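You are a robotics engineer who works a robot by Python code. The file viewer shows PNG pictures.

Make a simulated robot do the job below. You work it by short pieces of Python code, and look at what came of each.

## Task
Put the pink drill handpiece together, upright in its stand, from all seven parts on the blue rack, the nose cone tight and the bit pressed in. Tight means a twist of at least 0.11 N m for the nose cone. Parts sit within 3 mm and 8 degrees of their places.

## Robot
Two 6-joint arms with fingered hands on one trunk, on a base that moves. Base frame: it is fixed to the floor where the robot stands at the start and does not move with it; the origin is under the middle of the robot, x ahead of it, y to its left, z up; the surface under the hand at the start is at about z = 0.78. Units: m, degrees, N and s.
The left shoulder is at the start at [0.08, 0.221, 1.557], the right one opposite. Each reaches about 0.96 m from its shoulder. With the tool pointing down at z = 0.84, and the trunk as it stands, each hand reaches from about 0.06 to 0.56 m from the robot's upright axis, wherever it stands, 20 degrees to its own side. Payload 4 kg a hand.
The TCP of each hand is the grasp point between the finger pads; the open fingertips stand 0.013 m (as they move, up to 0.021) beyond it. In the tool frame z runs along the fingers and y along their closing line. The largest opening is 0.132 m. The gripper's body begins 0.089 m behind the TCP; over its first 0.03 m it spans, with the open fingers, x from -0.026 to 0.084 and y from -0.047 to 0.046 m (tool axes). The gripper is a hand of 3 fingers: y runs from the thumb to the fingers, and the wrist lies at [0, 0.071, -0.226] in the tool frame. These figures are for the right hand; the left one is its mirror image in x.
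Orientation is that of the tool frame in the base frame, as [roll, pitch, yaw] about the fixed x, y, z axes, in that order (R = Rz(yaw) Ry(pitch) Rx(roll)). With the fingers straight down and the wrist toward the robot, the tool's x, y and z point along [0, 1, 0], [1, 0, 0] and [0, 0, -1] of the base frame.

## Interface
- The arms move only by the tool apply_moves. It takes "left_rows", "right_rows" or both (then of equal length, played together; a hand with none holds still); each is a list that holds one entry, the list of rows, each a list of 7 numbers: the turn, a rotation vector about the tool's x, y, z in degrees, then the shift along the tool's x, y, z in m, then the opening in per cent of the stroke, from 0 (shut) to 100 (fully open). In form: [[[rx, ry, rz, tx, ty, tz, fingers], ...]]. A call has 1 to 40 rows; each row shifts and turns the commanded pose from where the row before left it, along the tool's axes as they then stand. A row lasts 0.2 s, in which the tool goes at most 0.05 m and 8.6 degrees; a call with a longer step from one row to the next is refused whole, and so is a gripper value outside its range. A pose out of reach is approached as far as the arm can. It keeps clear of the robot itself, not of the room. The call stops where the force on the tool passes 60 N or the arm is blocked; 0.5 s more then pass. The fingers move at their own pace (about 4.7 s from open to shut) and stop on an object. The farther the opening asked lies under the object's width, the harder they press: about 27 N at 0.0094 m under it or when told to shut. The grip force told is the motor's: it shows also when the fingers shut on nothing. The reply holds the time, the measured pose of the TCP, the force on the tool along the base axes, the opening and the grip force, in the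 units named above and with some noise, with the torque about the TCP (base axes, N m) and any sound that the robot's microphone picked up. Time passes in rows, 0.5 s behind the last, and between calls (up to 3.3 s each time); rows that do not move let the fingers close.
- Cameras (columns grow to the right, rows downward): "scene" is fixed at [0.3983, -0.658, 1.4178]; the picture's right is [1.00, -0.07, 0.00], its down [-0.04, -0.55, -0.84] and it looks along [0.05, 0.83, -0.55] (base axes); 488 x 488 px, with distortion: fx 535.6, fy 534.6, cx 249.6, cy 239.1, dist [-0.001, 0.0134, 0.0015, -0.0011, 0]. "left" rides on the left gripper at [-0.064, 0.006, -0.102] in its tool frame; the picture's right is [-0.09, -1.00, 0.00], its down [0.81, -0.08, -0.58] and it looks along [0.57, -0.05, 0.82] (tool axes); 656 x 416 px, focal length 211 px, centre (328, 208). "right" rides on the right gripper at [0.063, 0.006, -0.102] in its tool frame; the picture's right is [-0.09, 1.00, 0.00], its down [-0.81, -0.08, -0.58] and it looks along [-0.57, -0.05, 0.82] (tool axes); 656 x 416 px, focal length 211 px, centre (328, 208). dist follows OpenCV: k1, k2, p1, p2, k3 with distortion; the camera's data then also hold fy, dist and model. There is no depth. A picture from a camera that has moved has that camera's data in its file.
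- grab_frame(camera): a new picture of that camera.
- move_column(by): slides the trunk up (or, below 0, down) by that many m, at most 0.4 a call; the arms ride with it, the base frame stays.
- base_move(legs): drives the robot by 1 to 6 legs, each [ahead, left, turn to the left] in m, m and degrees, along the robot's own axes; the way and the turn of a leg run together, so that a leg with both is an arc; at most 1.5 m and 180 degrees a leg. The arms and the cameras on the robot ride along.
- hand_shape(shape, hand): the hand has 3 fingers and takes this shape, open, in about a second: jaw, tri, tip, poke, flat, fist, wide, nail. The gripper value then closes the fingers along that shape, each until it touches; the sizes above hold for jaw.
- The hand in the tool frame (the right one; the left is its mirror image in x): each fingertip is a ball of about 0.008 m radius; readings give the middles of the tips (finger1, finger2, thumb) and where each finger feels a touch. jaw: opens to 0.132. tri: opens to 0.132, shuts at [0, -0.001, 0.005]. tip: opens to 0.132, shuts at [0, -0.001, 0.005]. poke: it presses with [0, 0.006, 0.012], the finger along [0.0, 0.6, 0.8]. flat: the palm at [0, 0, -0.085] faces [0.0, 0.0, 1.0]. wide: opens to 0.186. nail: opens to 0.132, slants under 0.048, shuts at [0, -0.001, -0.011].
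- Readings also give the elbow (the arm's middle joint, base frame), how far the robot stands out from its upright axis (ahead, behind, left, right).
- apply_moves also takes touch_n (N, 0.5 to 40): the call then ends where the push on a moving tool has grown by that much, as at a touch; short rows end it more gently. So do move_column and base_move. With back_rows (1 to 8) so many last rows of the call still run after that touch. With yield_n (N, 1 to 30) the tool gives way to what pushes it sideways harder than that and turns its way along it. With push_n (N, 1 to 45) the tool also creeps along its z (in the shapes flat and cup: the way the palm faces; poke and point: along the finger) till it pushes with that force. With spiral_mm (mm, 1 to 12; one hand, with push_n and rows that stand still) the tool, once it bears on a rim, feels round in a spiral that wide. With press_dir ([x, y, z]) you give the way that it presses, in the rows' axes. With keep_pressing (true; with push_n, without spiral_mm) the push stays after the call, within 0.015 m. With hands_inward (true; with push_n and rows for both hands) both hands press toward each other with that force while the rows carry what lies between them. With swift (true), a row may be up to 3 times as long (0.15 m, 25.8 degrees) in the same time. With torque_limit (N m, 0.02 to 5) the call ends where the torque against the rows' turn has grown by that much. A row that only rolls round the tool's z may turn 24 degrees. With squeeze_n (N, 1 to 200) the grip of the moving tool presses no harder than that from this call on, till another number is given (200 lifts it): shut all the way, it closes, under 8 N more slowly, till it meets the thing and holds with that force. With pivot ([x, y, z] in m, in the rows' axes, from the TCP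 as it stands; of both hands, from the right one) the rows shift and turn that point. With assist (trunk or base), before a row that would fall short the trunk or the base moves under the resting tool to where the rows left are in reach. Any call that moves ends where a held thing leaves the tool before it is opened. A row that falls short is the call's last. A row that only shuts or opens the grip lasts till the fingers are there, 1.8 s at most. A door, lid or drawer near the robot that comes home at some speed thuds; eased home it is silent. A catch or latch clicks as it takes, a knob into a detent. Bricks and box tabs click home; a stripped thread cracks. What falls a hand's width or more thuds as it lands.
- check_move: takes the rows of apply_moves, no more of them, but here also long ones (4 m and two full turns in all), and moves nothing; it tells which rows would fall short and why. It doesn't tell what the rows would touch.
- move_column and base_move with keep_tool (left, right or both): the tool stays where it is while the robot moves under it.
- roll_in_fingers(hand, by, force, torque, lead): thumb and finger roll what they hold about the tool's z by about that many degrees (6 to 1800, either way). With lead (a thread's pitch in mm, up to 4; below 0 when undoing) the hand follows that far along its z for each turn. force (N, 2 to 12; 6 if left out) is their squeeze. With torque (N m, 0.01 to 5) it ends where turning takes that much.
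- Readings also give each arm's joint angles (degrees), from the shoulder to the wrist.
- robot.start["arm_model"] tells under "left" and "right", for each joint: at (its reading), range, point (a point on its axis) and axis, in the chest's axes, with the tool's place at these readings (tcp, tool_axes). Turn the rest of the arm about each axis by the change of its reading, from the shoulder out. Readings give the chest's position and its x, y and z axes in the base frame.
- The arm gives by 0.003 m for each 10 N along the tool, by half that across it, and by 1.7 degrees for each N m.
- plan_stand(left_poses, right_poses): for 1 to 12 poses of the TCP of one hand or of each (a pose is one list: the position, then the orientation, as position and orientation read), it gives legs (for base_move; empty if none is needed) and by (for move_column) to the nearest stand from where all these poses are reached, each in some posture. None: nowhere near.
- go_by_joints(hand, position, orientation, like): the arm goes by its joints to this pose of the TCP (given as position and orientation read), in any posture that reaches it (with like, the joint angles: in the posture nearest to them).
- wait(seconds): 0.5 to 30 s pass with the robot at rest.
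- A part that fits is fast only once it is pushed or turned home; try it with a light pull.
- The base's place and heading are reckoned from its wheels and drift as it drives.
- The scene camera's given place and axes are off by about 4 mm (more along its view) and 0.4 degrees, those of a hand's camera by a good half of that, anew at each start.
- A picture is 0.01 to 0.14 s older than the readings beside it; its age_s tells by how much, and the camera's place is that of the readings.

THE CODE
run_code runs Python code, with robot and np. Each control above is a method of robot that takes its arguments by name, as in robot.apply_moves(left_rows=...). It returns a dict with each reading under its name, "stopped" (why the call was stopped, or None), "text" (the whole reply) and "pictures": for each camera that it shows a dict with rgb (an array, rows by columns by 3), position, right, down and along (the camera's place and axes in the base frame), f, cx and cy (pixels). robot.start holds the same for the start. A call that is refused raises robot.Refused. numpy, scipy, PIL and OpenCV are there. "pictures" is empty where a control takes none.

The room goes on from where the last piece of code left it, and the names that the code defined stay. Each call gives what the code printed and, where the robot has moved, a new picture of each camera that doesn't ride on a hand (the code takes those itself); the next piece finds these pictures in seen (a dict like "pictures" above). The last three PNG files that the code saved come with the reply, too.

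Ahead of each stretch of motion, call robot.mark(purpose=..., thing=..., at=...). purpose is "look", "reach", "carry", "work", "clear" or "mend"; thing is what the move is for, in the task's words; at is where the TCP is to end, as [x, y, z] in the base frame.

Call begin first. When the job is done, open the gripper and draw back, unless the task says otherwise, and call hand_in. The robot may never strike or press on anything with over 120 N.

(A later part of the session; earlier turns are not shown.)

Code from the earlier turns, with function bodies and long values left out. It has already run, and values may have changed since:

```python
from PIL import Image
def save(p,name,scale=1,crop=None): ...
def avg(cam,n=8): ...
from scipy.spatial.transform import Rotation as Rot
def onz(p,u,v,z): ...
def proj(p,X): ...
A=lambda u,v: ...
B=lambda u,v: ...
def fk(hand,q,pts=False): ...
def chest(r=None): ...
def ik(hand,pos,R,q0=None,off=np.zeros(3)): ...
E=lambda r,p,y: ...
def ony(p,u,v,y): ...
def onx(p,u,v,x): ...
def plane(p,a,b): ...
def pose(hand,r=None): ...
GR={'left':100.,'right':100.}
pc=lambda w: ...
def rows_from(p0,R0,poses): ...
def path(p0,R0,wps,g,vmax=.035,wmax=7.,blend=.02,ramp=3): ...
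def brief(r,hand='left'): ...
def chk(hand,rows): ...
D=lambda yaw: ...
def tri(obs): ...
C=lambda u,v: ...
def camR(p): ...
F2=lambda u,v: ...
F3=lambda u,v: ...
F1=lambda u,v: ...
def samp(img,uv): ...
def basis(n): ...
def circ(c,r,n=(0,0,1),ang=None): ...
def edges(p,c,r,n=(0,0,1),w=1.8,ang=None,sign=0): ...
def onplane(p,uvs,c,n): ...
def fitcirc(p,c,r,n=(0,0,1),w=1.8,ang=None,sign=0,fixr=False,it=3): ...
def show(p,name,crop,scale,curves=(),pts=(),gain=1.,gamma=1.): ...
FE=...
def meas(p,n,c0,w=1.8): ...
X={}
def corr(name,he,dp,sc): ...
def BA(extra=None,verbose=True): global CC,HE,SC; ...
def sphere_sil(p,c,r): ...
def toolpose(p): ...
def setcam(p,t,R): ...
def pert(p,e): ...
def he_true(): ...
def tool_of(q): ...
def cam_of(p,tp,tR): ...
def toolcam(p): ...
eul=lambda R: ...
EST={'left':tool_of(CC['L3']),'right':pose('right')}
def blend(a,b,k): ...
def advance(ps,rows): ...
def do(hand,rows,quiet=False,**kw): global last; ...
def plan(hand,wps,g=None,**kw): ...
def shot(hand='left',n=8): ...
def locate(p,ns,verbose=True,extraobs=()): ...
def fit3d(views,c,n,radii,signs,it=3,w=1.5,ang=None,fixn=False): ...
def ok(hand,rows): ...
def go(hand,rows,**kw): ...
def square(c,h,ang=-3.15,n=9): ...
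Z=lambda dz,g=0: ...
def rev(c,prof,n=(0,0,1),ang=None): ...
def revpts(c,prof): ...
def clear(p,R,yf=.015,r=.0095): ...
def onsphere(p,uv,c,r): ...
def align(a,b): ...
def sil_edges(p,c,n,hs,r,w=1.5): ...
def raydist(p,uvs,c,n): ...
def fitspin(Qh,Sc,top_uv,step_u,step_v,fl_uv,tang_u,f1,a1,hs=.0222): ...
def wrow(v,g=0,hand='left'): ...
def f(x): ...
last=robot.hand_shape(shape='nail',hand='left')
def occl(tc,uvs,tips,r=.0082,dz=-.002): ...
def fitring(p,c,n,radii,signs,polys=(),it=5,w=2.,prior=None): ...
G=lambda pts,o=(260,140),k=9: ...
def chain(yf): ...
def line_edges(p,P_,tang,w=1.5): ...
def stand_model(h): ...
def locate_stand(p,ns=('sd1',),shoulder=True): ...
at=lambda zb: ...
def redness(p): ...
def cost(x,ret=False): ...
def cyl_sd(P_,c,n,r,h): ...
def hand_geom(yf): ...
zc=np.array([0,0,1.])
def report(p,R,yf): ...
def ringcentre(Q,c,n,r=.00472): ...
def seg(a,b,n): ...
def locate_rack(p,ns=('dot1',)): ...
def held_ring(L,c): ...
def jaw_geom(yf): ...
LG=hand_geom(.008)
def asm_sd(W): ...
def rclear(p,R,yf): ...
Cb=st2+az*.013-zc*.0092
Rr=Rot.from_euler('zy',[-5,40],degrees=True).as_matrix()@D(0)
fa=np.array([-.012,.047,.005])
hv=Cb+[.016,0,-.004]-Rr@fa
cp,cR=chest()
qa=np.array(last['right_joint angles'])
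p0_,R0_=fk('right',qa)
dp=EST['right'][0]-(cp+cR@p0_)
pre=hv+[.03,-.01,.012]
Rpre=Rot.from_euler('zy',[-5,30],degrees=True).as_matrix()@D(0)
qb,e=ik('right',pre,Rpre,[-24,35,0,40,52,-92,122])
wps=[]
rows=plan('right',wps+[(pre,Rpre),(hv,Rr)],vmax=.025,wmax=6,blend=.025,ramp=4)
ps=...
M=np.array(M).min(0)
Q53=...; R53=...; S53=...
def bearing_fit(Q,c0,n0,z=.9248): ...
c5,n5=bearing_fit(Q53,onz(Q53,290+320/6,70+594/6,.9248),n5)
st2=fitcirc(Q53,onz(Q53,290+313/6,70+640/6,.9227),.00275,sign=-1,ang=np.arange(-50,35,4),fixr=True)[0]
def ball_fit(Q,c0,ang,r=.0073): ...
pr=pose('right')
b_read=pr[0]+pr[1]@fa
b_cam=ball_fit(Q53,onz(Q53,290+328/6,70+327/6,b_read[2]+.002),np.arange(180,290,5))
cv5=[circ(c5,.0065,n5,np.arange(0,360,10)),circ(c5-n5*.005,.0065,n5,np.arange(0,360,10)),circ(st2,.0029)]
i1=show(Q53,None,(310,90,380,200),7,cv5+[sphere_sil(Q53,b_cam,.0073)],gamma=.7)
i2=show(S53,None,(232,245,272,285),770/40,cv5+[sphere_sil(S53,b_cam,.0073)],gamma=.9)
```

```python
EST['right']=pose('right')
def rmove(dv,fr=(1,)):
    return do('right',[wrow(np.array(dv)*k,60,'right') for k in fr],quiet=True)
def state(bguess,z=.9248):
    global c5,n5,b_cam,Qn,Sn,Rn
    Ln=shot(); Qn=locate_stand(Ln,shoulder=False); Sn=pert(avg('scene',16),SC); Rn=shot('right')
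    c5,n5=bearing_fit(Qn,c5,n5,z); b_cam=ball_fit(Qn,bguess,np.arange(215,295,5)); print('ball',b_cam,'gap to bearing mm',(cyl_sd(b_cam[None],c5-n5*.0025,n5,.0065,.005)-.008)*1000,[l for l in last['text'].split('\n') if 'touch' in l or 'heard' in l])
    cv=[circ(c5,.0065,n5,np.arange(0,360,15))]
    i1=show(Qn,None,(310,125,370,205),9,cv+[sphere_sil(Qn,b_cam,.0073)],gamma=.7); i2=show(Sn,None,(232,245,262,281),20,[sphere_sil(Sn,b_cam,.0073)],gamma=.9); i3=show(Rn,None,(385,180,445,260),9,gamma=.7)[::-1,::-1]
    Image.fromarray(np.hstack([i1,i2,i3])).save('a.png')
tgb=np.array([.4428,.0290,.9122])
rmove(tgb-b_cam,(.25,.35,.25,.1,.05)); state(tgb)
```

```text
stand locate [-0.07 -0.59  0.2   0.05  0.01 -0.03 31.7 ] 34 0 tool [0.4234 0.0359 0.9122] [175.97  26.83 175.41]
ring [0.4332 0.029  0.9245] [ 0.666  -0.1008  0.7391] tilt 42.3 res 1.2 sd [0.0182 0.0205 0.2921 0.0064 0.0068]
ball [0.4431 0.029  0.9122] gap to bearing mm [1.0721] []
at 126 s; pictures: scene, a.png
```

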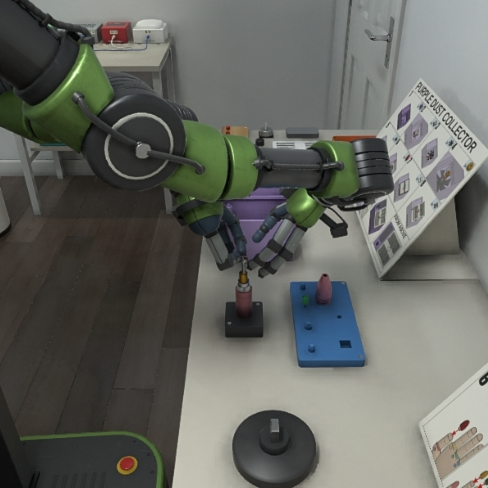

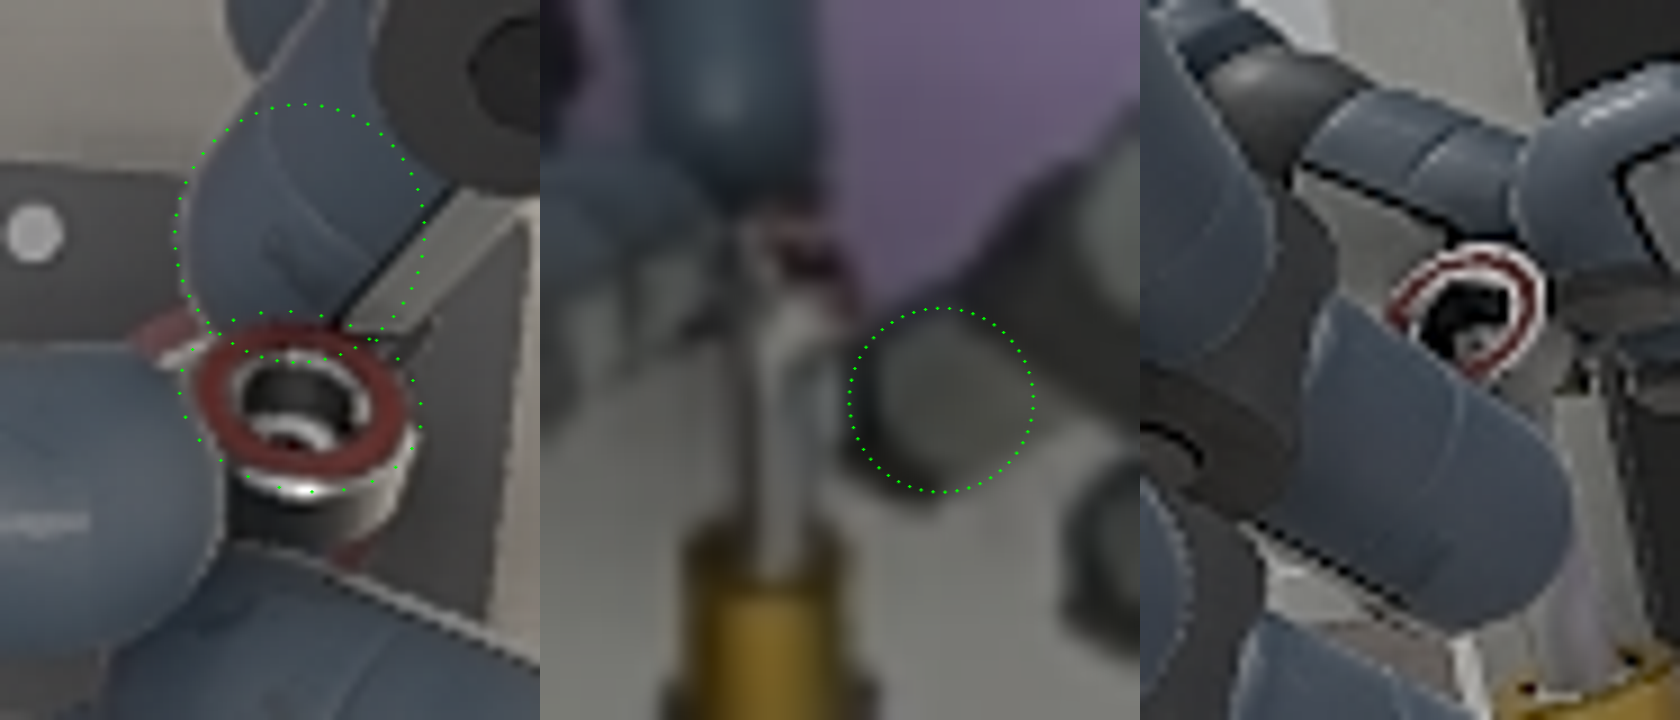

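```python
dv=np.array([-.0008,0,.0016]); rmove(dv,(.5,.5)); state(b_cam+dv)
```

```text
stand locate [-0.07 -0.61  0.13  0.06  0.01 -0.04 31.71] 34 0 tool [0.4234 0.0359 0.9123] [175.97  26.84 175.41]
ring [0.4331 0.0289 0.9248] [ 0.6424 -0.1104  0.7584] tilt 40.7 res 1.26 sd [0.0178 0.0201 0.2766 0.0063 0.0073]
ball [0.4423 0.0287 0.9138] gap to bearing mm [-0.4424] ['right_touch: [-, [-0.0186, 0.0493, 0.0036], -]']
at 126 s; pictures: scene, a.png
```

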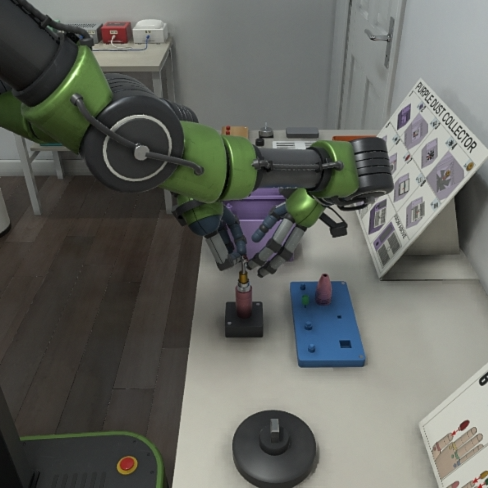

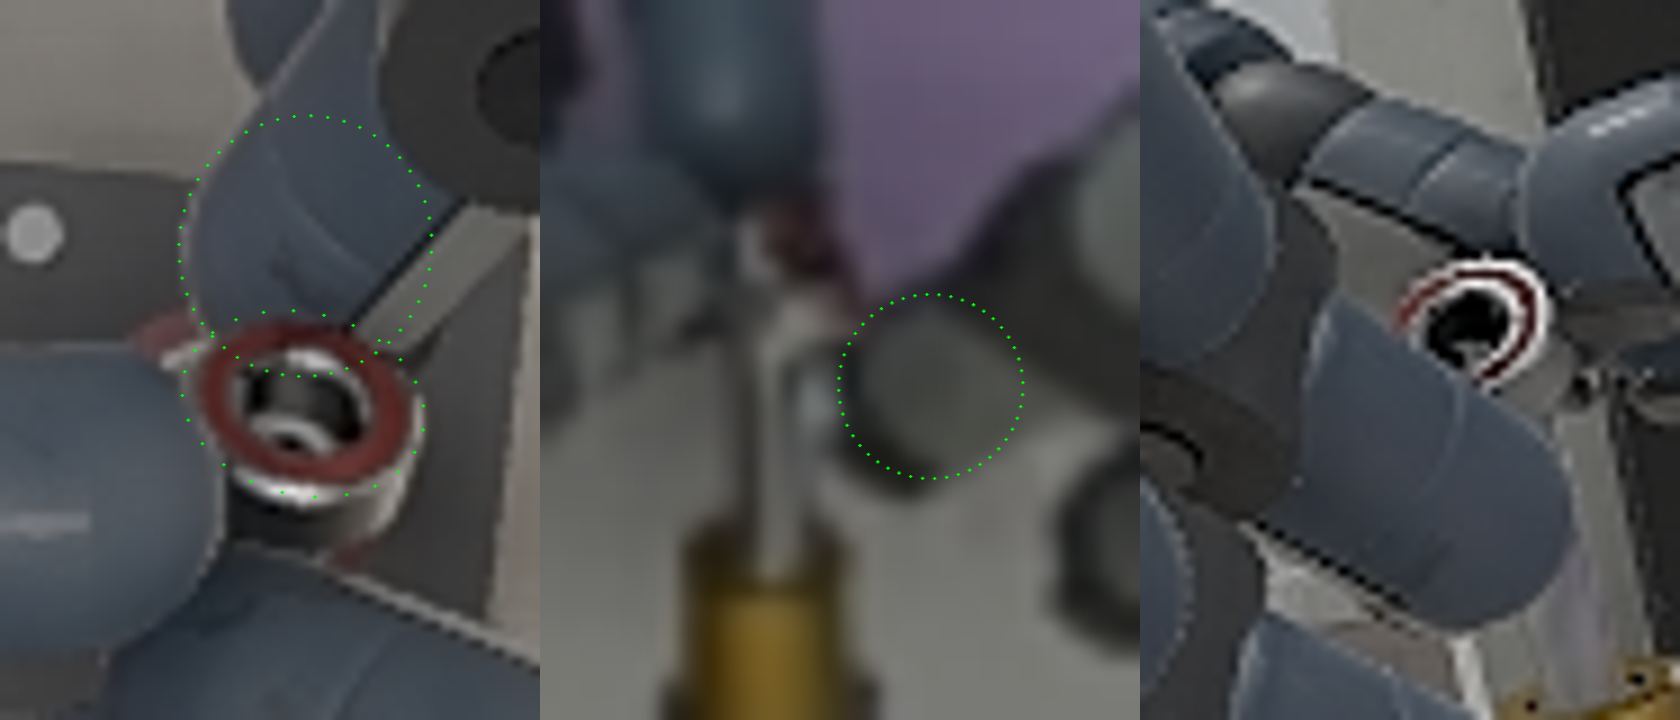

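```python
def both(dl,dr,n,gl=None):
    global last
    gl=GR['left'] if gl is None else gl
    lr=[wrow(np.array(dl)/n,gl,'left')]*n; rr=[wrow(np.array(dr)/n,60,'right')]*n
    last=robot.apply_moves(left_rows=[lr],right_rows=[rr]); GR['left']=gl
    EST['left']=advance(EST['left'],lr); EST['right']=advance(EST['right'],rr); print(last['stopped'],last['left_fingertips'])
EST['left']=tool_of(Qn)
dv=np.array([-.0002,.0018,.0004]); both((-.0035,.0035,0),dv,5); c5=c5+[0,.002,0]; state(b_cam+dv)
```

```text
None [[-0.012, 0.0058, -0.0102], [0.0117, 0.0051, -0.0114], [-0.0006, -0.0047, -0.0135]]
stand locate [-0.08 -1.57 -0.37  0.06 -0.   -0.   31.66] 37 0 tool [0.4202 0.0397 0.9128] [175.94  26.87 175.43]
ring [0.4305 0.0293 0.9249] [ 0.2749 -0.5345  0.7992] tilt 36.9 res 1.04 sd [0.0173 0.0246 0.2626 0.0068 0.0067]
ball [0.4416 0.0304 0.9142] gap to bearing mm [-0.2359] []
at 128 s; pictures: scene, a.png
```

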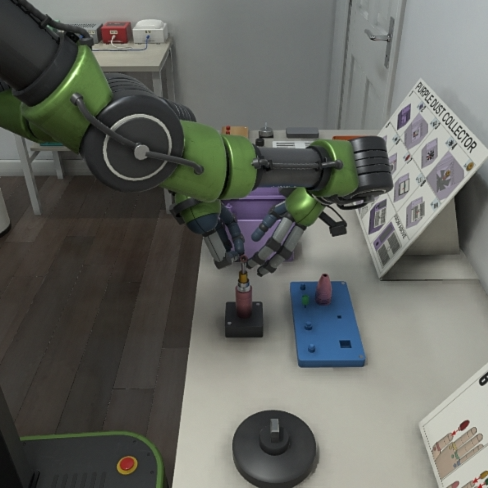

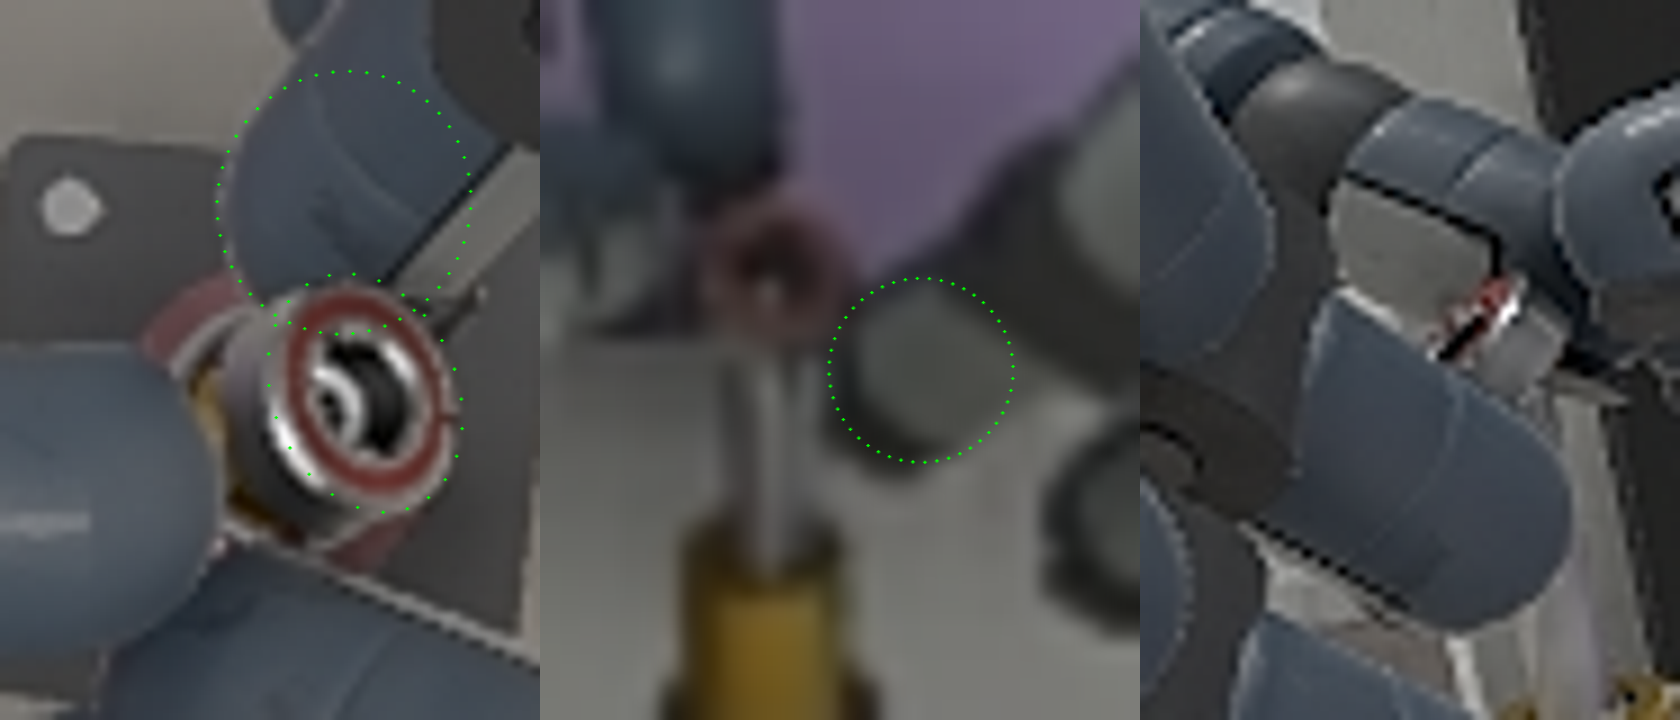

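```python
r=do('left',[Z(0,11)]); 
L54=shot(); Q54=locate_stand(L54,shoulder=False); Sn=pert(avg('scene',16),SC); Rn=shot('right')
i1=show(Q54,None,(310,125,370,205),9,gamma=.7); i2=show(Sn,None,(229,245,259,281),20,gamma=.9); i3=show(Rn,None,(385,180,445,260),9,gamma=.7)[::-1,::-1]
Image.fromarray(np.hstack([i1,i2,i3])).save('a.png')
```

```text
t 128.8 stop: None | pos [0.4188, 0.0391, 0.9125] ori [175.9, 26.7, 175.4] F [1.0, -0.4, -0.5] M [0.04, -0.01, -0.01] open 0.0137 grip 0.0
   meas-pred mm [-1.1 -0.3  0.2] tips [[-0.0117, 0.015, -0.0107], [0.0116, 0.0153, -0.0104], [0.0001, -0.0166, -0.0129]]
   > left_mean force: [-0.23, 0.14, 0.06]
   > right_mean force: [0.02, 0.05, -0.12]
stand locate [-0.07 -1.61 -0.52  0.06 -0.   -0.01 31.67] 46 0 tool [0.4201 0.0396 0.913 ] [175.92  26.85 175.44]
at 129 s; pictures: scene, a.png
```

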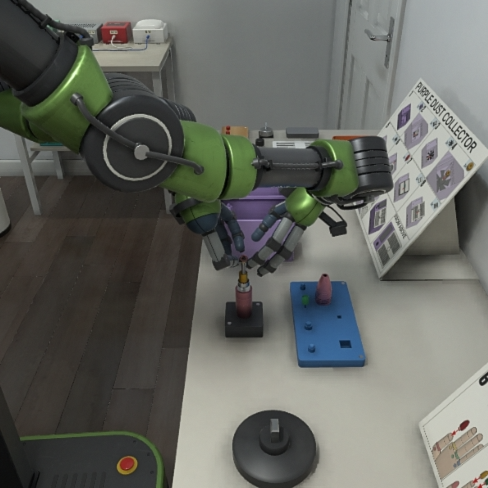

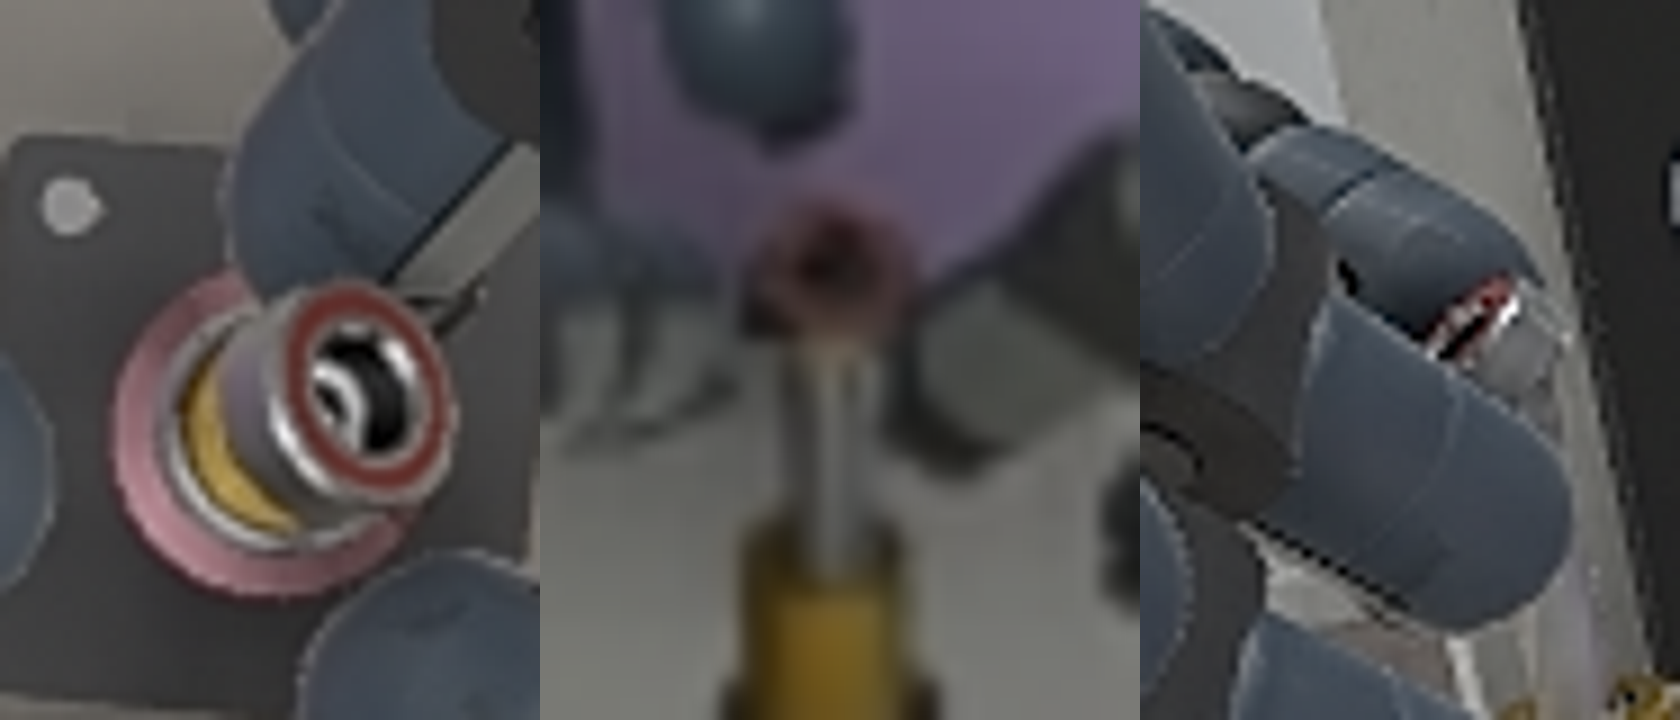

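```python
Qn=Q54; c5,n5=bearing_fit(Qn,c5,n5); EST['left']=tool_of(Qn); LP,LR=EST['left']
LG.update(hand_geom(.015)); LG['links']=(chain(.015),.009)
st2=fitcirc(Qn,onz(Qn,310+315/9,125+415/9,.9227),.00275,sign=-1,ang=np.arange(-110,-10,4),fixr=True)[0]; print('spindle top',st2,'bottom centre',c5-n5*.005)
azd=np.degrees(np.arctan2(n5[1],n5[0])); print(azd)
Rc=EST['right'][1]
def rgap(C_,R):
    p=C_-R@fa; g=jaw_geom(.047); k=g['fa'][0]; W=p+np.array([k[0]+(k[7]-k[0])*t for t in np.linspace(0,1,21)])@R.T
    d=cyl_sd(W,c5-n5*.0025,n5,.0065,.005)-.008
    return round(d.min()*1000,2),d.argmin(),rclear(p,R,.047)
print('now',rgap(b_cam,Rc))
pol=lambda a,r,z:st2+np.array([np.cos(np.radians(a))*r,np.sin(np.radians(a))*r,z])/1000
for a,r_,z,dy in((-8,13.5,-9.8,0),(-25,14,-10.6,-5),(-45,13.8,-10.8,-10),(azd,13,-10.8,-15),(azd,12.2,-9.2,-15),(azd,12.0,-7,-15)):
    R=Rot.from_euler('z',dy,degrees=True).as_matrix()@Rc; print(a,rgap(pol(a,r_,z),R),np.round(ik('right',pol(a,r_,z)-R@fa,R)[0]))
```

```text
ring [0.4305 0.0292 0.9253] [ 0.2739 -0.534   0.7999] tilt 36.9 res 1.09 sd [0.0185 0.0274 0.302  0.007  0.007 ]
spindle top [0.4293 0.0319 0.9227] bottom centre [0.4292 0.0319 0.9213]
-62.844948634762424
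now (np.float64(-0.04), np.int64(0), (np.float64(1.5), 'fa', np.float64(11.3), ('fanail', 'thumbnail')))
-8 (np.float64(1.59), np.int64(0), (np.float64(2.6), 'fa', np.float64(12.9), ('fanail', 'thumbnail'))) [-24.  35.   0.  41.  50. -90. 126.]
-25 (np.float64(2.35), np.int64(0), (np.float64(3.1), 'fa', np.float64(12.2), ('fa', 'thumbnail'))) [-22.  32.   0.  45.  51. -88. 130.]
-45 (np.float64(2.25), np.int64(0), (np.float64(2.9), 'fa', np.float64(9.6), ('fa', 'thumbnail'))) [-21.  29.   0.  50.  51. -87. 134.]
-62.844948634762424 (np.float64(1.33), np.int64(5), (np.float64(2.1), 'fa', np.float64(6.5), ('fa', 'thumbnail'))) [-20.  26.   0.  55.  52. -85. 138.]
-62.844948634762424 (np.float64(-0.24), np.int64(4), (np.float64(1.3), 'fa', np.float64(5.5), ('fa', 'thumbnail'))) [-20.  26.   0.  56.  52. -85. 138.]
-62.844948634762424 (np.float64(-1.66), np.int64(3), (np.float64(1.1), 'fa', np.float64(4.9), ('fa', 'thumbnail'))) [-20.  26.   0.  56.  52. -86. 138.]
at 129 s; pictures: none, as the robot has not moved
```

```python
p_c=EST['right'][0]; offs=p_c+Rc@fa-b_cam
seq=[]
for a,r_,z,dy in((-8,13.4,-9.6,0),(-16,14.2,-10.6,-3),(-30,14.4,-11,-9),(-45,14.4,-11,-16),(-58,14,-11,-22),(-66,13.1,-10.8,-25)):
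    R=Rot.from_euler('z',dy,degrees=True).as_matrix()@Rc; seq.append((pol(a,r_,z)+offs-R@fa,R,60)); print(rgap(pol(a,r_,z),R))
r=go('right',rows_from(*EST['right'],seq))
def ball_fit2(Q,c0,ang): return ball_fit(Q,c0,ang)
def state(bguess,z=.925,ang=np.arange(150,215,4)):
    global c5,n5,b_cam,Qn,Sn,Rn
    Ln=shot(); Qn=locate_stand(Ln,shoulder=False); Sn=pert(avg('scene',16),SC); Rn=shot('right')
    try: c5,n5=bearing_fit(Qn,c5,n5,z)
    except Exception as ex: print('no fit',ex)
    b_cam=bguess; print('ball',b_cam,'gap',rgap(b_cam,EST['right'][1])[:2],[l for l in last['text'].split('\n') if 'touch' in l or 'heard' in l])
    i1=show(Qn,None,(320,125,390,205),9,[sphere_sil(Qn,b_cam,.0073)],gamma=.7); i2=show(Sn,None,(231,247,261,283),20,[sphere_sil(Sn,b_cam,.0073)],gamma=.9); i3=show(Rn,None,(375,180,435,260),9,gamma=.7)[::-1,::-1]
    Image.fromarray(np.hstack([i1,i2,i3])).save('a.png')
state(pol(-66,13.1,-10.8))
```

```text
(np.float64(1.39), np.int64(0), (np.float64(2.5), 'fa', np.float64(12.7), ('fanail', 'thumbnail')))
(np.float64(2.55), np.int64(0), (np.float64(3.3), 'fa', np.float64(13.3), ('fa', 'thumbnail')))
(np.float64(2.89), np.int64(0), (np.float64(3.5), 'fa', np.float64(12.0), ('fa', 'thumbnail')))
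(np.float64(2.86), np.int64(0), (np.float64(3.5), 'fa', np.float64(10.1), ('fa', 'thumbnail')))
(np.float64(2.49), np.int64(2), (np.float64(3.1), 'fa', np.float64(8.0), ('fa', 'thumbnail')))
(np.float64(1.54), np.int64(5), (np.float64(2.2), 'fa', np.float64(6.1), ('fa', 'thumbnail')))
t 130.6 stop: None | pos [0.4673, 0.0546, 0.9039] ori [175.5, 39.8, -31.6] F [0.5, -0.3, 0.6] M [0.01, -0.04, 0.03] open 0.0789 grip 0.0
   meas-pred mm [ 0.  -0.5  0.4] tips [[0.0121, 0.0472, 0.0051], [-0.0117, 0.0469, 0.0054], [0.0002, -0.0491, 0.0043]]
stand locate [ 0.22 -1.35  0.03  0.05  0.02  0.01 31.65] 30 0 tool [0.4201 0.0394 0.9128] [175.93  26.86 175.45]
ring [0.4312 0.0292 0.9245] [ 0.353  -0.5044  0.788 ] tilt 38.0 res 1.45 sd [0.0242 0.0294 0.3355 0.0075 0.007 ]
ball [0.4346 0.0199 0.9119] gap (np.float64(0.86), np.int64(4)) []
at 131 s; pictures: scene, a.png
```

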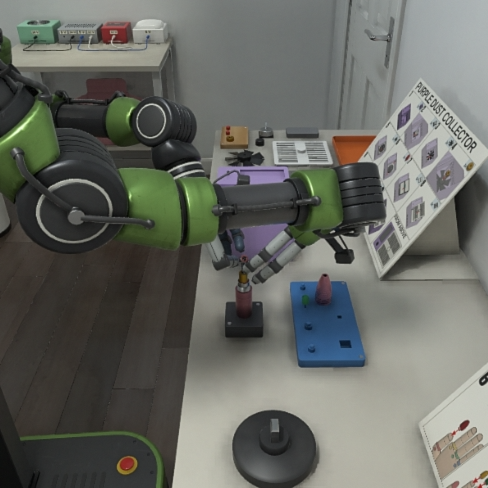

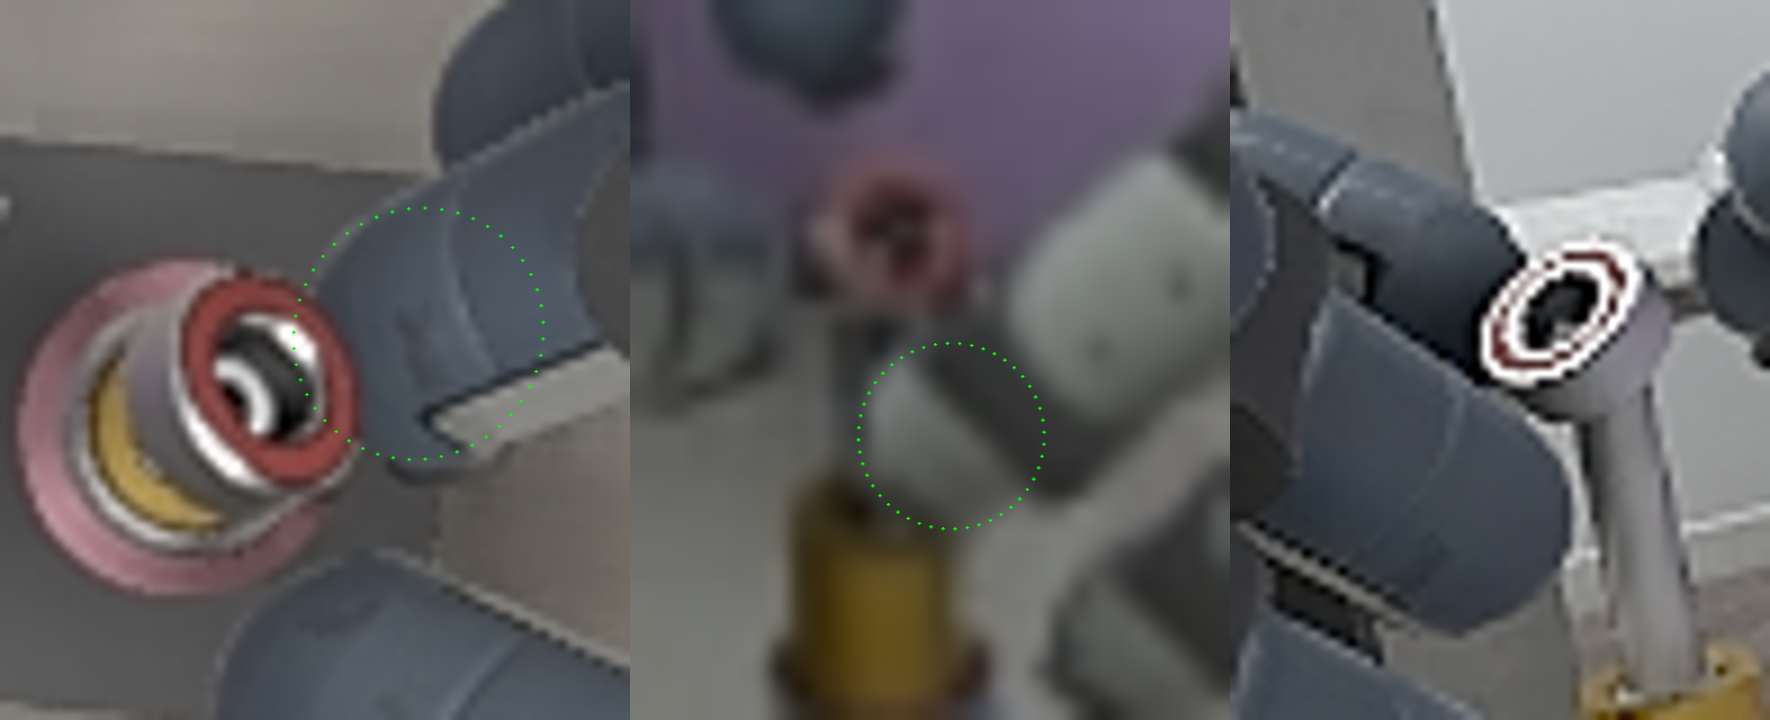

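```python
inw=-np.array([np.cos(np.radians(-62)),np.sin(np.radians(-62)),0])
dv=inw*.0009+zc*.0032; rmove(dv,(.25,)*4); state(b_cam+dv)
```

```text
stand locate [ 0.17 -1.41 -0.02  0.05  0.02 -0.01 31.64] 29 0 tool [0.4201 0.0395 0.9129] [175.93  26.87 175.47]
ring [0.4291 0.0323 0.9533] [ 0.3849 -0.7019  0.5993] tilt 53.2 res 1.35 sd [0.031  0.0361 0.3808 0.0065 0.0095]
ball [0.4342 0.0207 0.9151] gap (np.float64(18.89), np.int64(20)) []
at 132 s; pictures: scene, a.png
```

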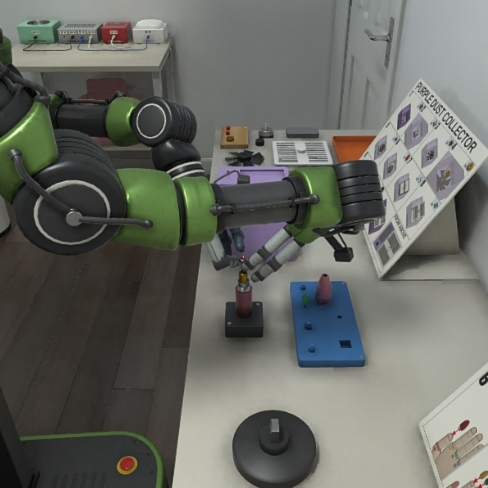

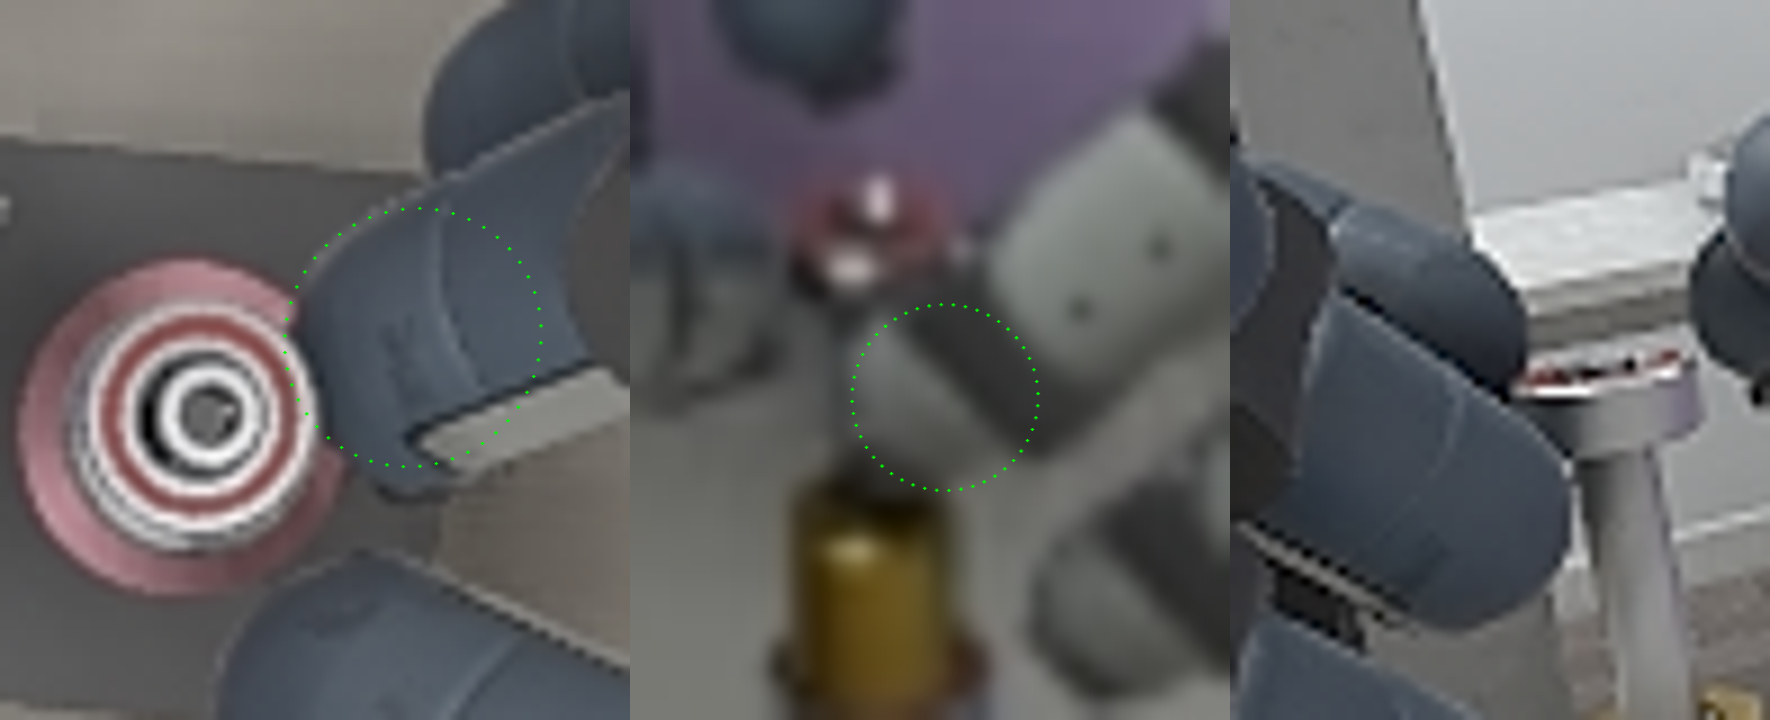

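```python
rows=[wrow(v,60,'right') for v in(-zc*.0012,-zc*.0018,-zc*.002-inw*.0003,-zc*.001-inw*.002,-inw*.004,-inw*.004,-inw*.002)]
r=go('right',rows)
L55=shot(); Q55=locate_stand(L55); Sn=pert(avg('scene',16),SC); Rn=shot('right')
i1=show(Q55,None,(315,140,375,205),720/65,gamma=.7); i2=show(Sn,None,(229,250,259,286),20,gamma=.9); i3=show(Rn,None,(345,140,435,260),6,gamma=.7)[::-1,::-1]
Image.fromarray(np.hstack([i1[:720],i2[:len(i1)],i3[:len(i1)]])).save('a.png')
```

```text
t 133.5 stop: None | pos [0.4726, 0.0457, 0.9016] ori [175.5, 39.8, -31.7] F [0.7, -0.2, 0.0] M [0.02, -0.02, 0.01] open 0.0789 grip 0.1
   meas-pred mm [-0.1  1.   0.7] tips [[0.0121, 0.0472, 0.0051], [-0.0117, 0.0469, 0.0054], [0.0002, -0.0491, 0.0043]]
stand locate [ 0.02 -0.23 -0.58  0.31  0.04  0.03 31.82] 28 51 tool [0.4196 0.0395 0.9136] [175.92  27.13 175.42]
at 133 s; pictures: scene, a.png
```

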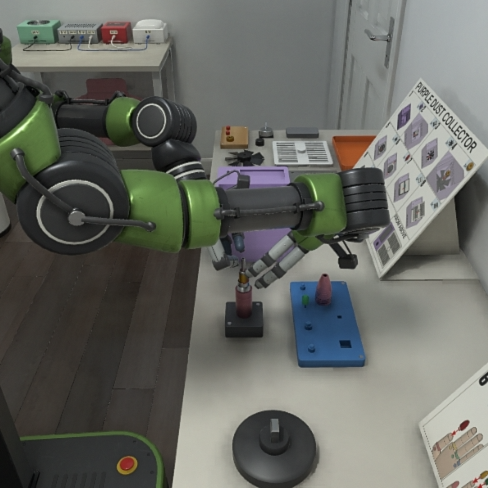

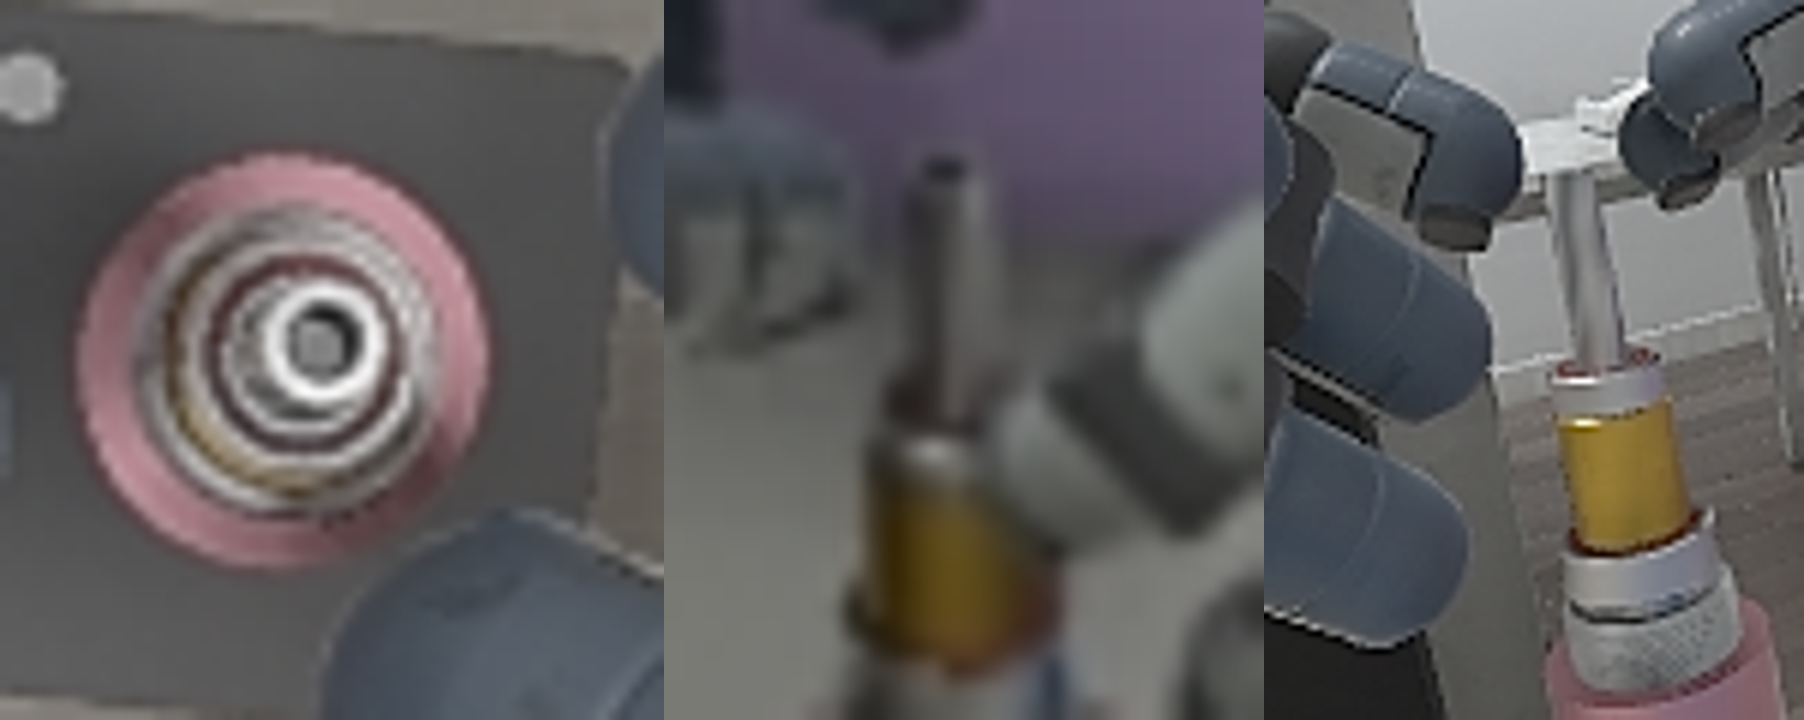

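```python
m,i=meas(Q55,'stop',st2,w=2.5); STOP=onz(Q55,*m,.9227); print('spindle top',STOP,i)
EST['left']=blend(tool_of(Q55),pose('left'),.2)
Rpk=Rot.from_euler('y',38,degrees=True).as_matrix()@D(0); ppk=np.array([.47,-.15,.918])
pr0,Rr0=EST['right']
rr=plan('right',[(pr0+[.045,-.03,.01],Rr0),((.52,-.10,.918),blend((0,Rr0),(0,Rpk),.7)[1]),(ppk,Rpk)],vmax=.024,wmax=5,blend=.02,ramp=3)
pl0,Rl0=EST['left']
lr=plan('left',[(pl0+[-.004,0,.032],Rl0),((.44,.05,.962),D(195))],vmax=.007,wmax=3.6,blend=.01,ramp=2)
n_=max(len(rr),len(lr)); print(len(rr),len(lr)); rr+=[Z(0,60)]*(n_-len(rr)); lr+=[Z(0,11)]*(n_-len(lr))
a_,b_=EST['left'],EST['right']; M=[]
for x_,y_ in zip(lr,rr):
    a_=advance(a_,[x_]); b_=advance(b_,[y_]); LP,LR=a_; rc=rclear(*b_,.047)
    M.append((rc[0],rc[2],min(asm_sd(LP+P_@LR.T).min()-r_ for P_,r_ in hand_geom(.015).values())*1000))
print(np.round(M,1).T); print(ik('right',ppk,Rpk))
t_=robot.check_move(left_rows=[lr],right_rows=[rr])['text']; print(t_)
if 'every row' in t_ and np.min(M)>5:
    robot.mark(purpose='clear',thing='small bearing',at=[.44,.05,.962])
    last=robot.apply_moves(left_rows=[lr],right_rows=[rr]); brief(last); brief(last,'right')
    EST['left']=blend(a_,pose('left'),.3); EST['right']=blend(b_,pose('right'),.5)
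    R56=shot('right'); save(R56,'a.png',2)
```

```text
spindle top [0.4287 0.032  0.9227] [(3.56, 0.04), (5.46, 0.05)]
14 16
[[ 16.3  26.2  43.1  63.1  82.   85.5  87.4  93.5 101.7 106.2 109.7 115.7 120.2 121.8 121.8 121.8]
 [ 19.7  31.2  49.7  70.4  88.  103.3 111.8 113.3 115.4 112.4 107.8 101.2  98.5  97.7  97.4  97.4]
 [  7.8   8.4  12.3  18.1  23.5  27.1  28.9  29.6  30.7  32.2  34.1  36.2  38.3  40.5  42.4  43. ]]
(array([  -0.0758,   25.3135,    0.    ,   58.7008,   44.7869, -113.9905,  112.0419]), np.float64(1.2935523589086587e-13))
every row is in reach
left fingertips at the last pose, as now bent (base frame): [[0.447, 0.067, 0.971], [0.424, 0.061, 0.972], [0.443, 0.034, 0.973]]
right fingertips at the last pose, as now bent (base frame): [[0.476, -0.197, 0.906], [0.457, -0.197, 0.921], [0.467, -0.101, 0.914]]
t 137.7 stop: None | pos [0.4397, 0.0486, 0.9607] ori [179.9, 0.0, -165.1] F [0.0, -0.3, -0.2] M [0.03, -0.01, 0.01] open 0.0138 grip 0.0
t 137.7 stop: None | pos [0.4704, -0.15, 0.9187] ori [-180.0, 38.1, -0.2] F [-0.2, 0.1, -0.8] M [0.0, 0.02, -0.02] open 0.0789 grip 0.0
at 138 s; pictures: scene, a.png
```

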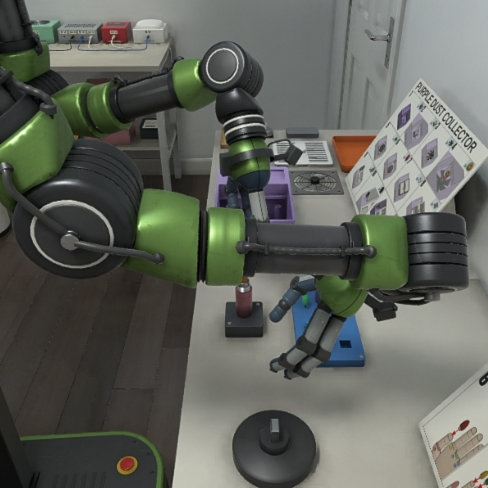

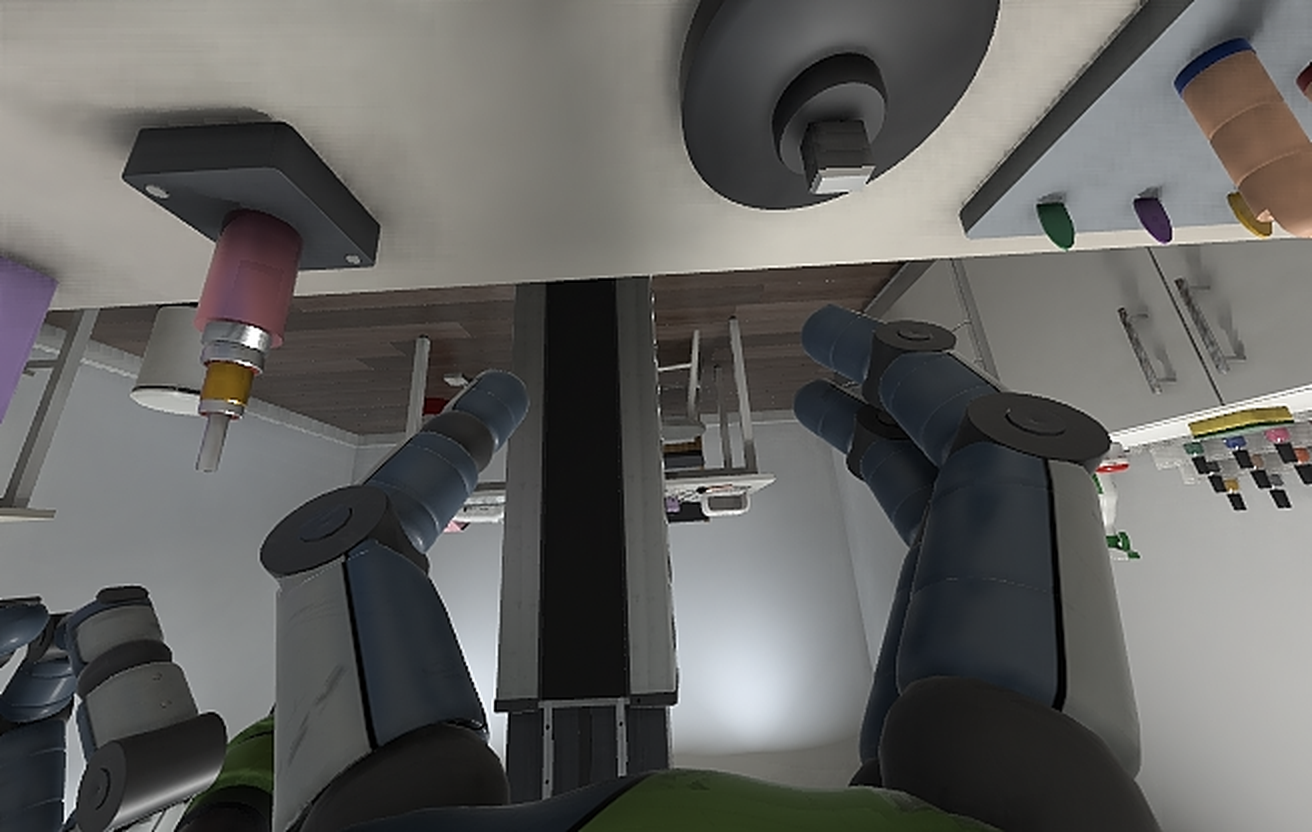

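```python
print(X, FE)
print(last['text'])
L=shot('left'); Rr=shot('right'); S=pert(avg('scene',6),SC)
show(L,'a.png',(0,0,656,416),2,gamma=.8); show(Rr,'b.png',(0,0,656,416),2,gamma=.8); show(S,'c.png',(0,0,488,488),2);
```

```text
{'dot1': array([0.6168, 0.1146, 0.8002]), 'dot2': array([ 0.6067, -0.071 ,  0.8002]), 'body': array([ 0.5885, -0.0419,  0.8621]), 'spin': array([0.5919, 0.0228, 0.8516]), 'cone': array([0.5711, 0.0675, 0.8556]), 'brass': array([0.5871, 0.1023, 0.8153]), 'sd1': array([0.4547, 0.0543, 0.8095]), 'sd2': array([0.4041, 0.0092, 0.8095]), 'btop': array([0.4296, 0.0318, 0.871 ])} {'dot1': [(0.003, -1)], 'dot2': [(0.003, -1)], 'body': [(0.0035, 1)], 'spin': [(0.0014, 1), (0.0033, -1)], 'cone': [(0.0033, 1)], 'brass': [(0.0068, -1), (0.0043, 1)], 'sd1': [(0.003, -1)], 'sd2': [(0.003, -1)], 'btop': [(0.0035, 1)], 'stop': [(0.0014, 1), (0.0033, -1)]}
clock: 137.7
left_position: [0.4397, 0.0486, 0.9607]
left_orientation: [179.9, 0.0, -165.1]
left_force: [0.0, -0.3, -0.2]
left_moment: [0.03, -0.01, 0.01]
left_opening: 0.0138
left_grip_force: 0.0
left_shape: nail
left_fingertips: [[-0.0117, 0.015, -0.0107], [0.0116, 0.0153, -0.0104], [0.0001, -0.0166, -0.0129]]
left_joint angles: [-17.0, -3.1, 0.0, 111.6, 33.0, -85.5, 126.1]
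left_elbow: [0.0972, 0.216, 1.1163]
right_position: [0.4704, -0.15, 0.9187]
right_orientation: [-180.0, 38.1, -0.2]
right_force: [-0.2, 0.1, -0.8]
right_moment: [0.0, 0.02, -0.02]
right_opening: 0.0789
right_grip_force: 0.0
right_shape: jaw
right_fingertips: [[0.0121, 0.0472, 0.0051], [-0.0117, 0.0469, 0.0054], [0.0002, -0.0491, 0.0043]]
right_joint angles: [0.0, 24.2, 0.0, 60.8, 45.1, -114.5, 112.7]
right_elbow: [0.2667, -0.2203, 1.1615]
left joints allow a turn about the tool's z of: [50.0, -40.0]
right joints allow a turn about the tool's z of: [70.0, 0.0]
trunk travel left (down, up): [-0.744, 0.096]
robot x, y, heading: [-0.0008, 0.0032, -0.4]
stands out: [0.663, 0.29, 0.31, 0.293]
chest position: [0.0035, -0.0003, 1.4913]
chest axes: [[1.0, 0.0, -0.0023], [0.0, 1.0, 0.0002], [0.0023, -0.0002, 1.0]]
at 138 s; pictures: a.png, b.png, c.png
```

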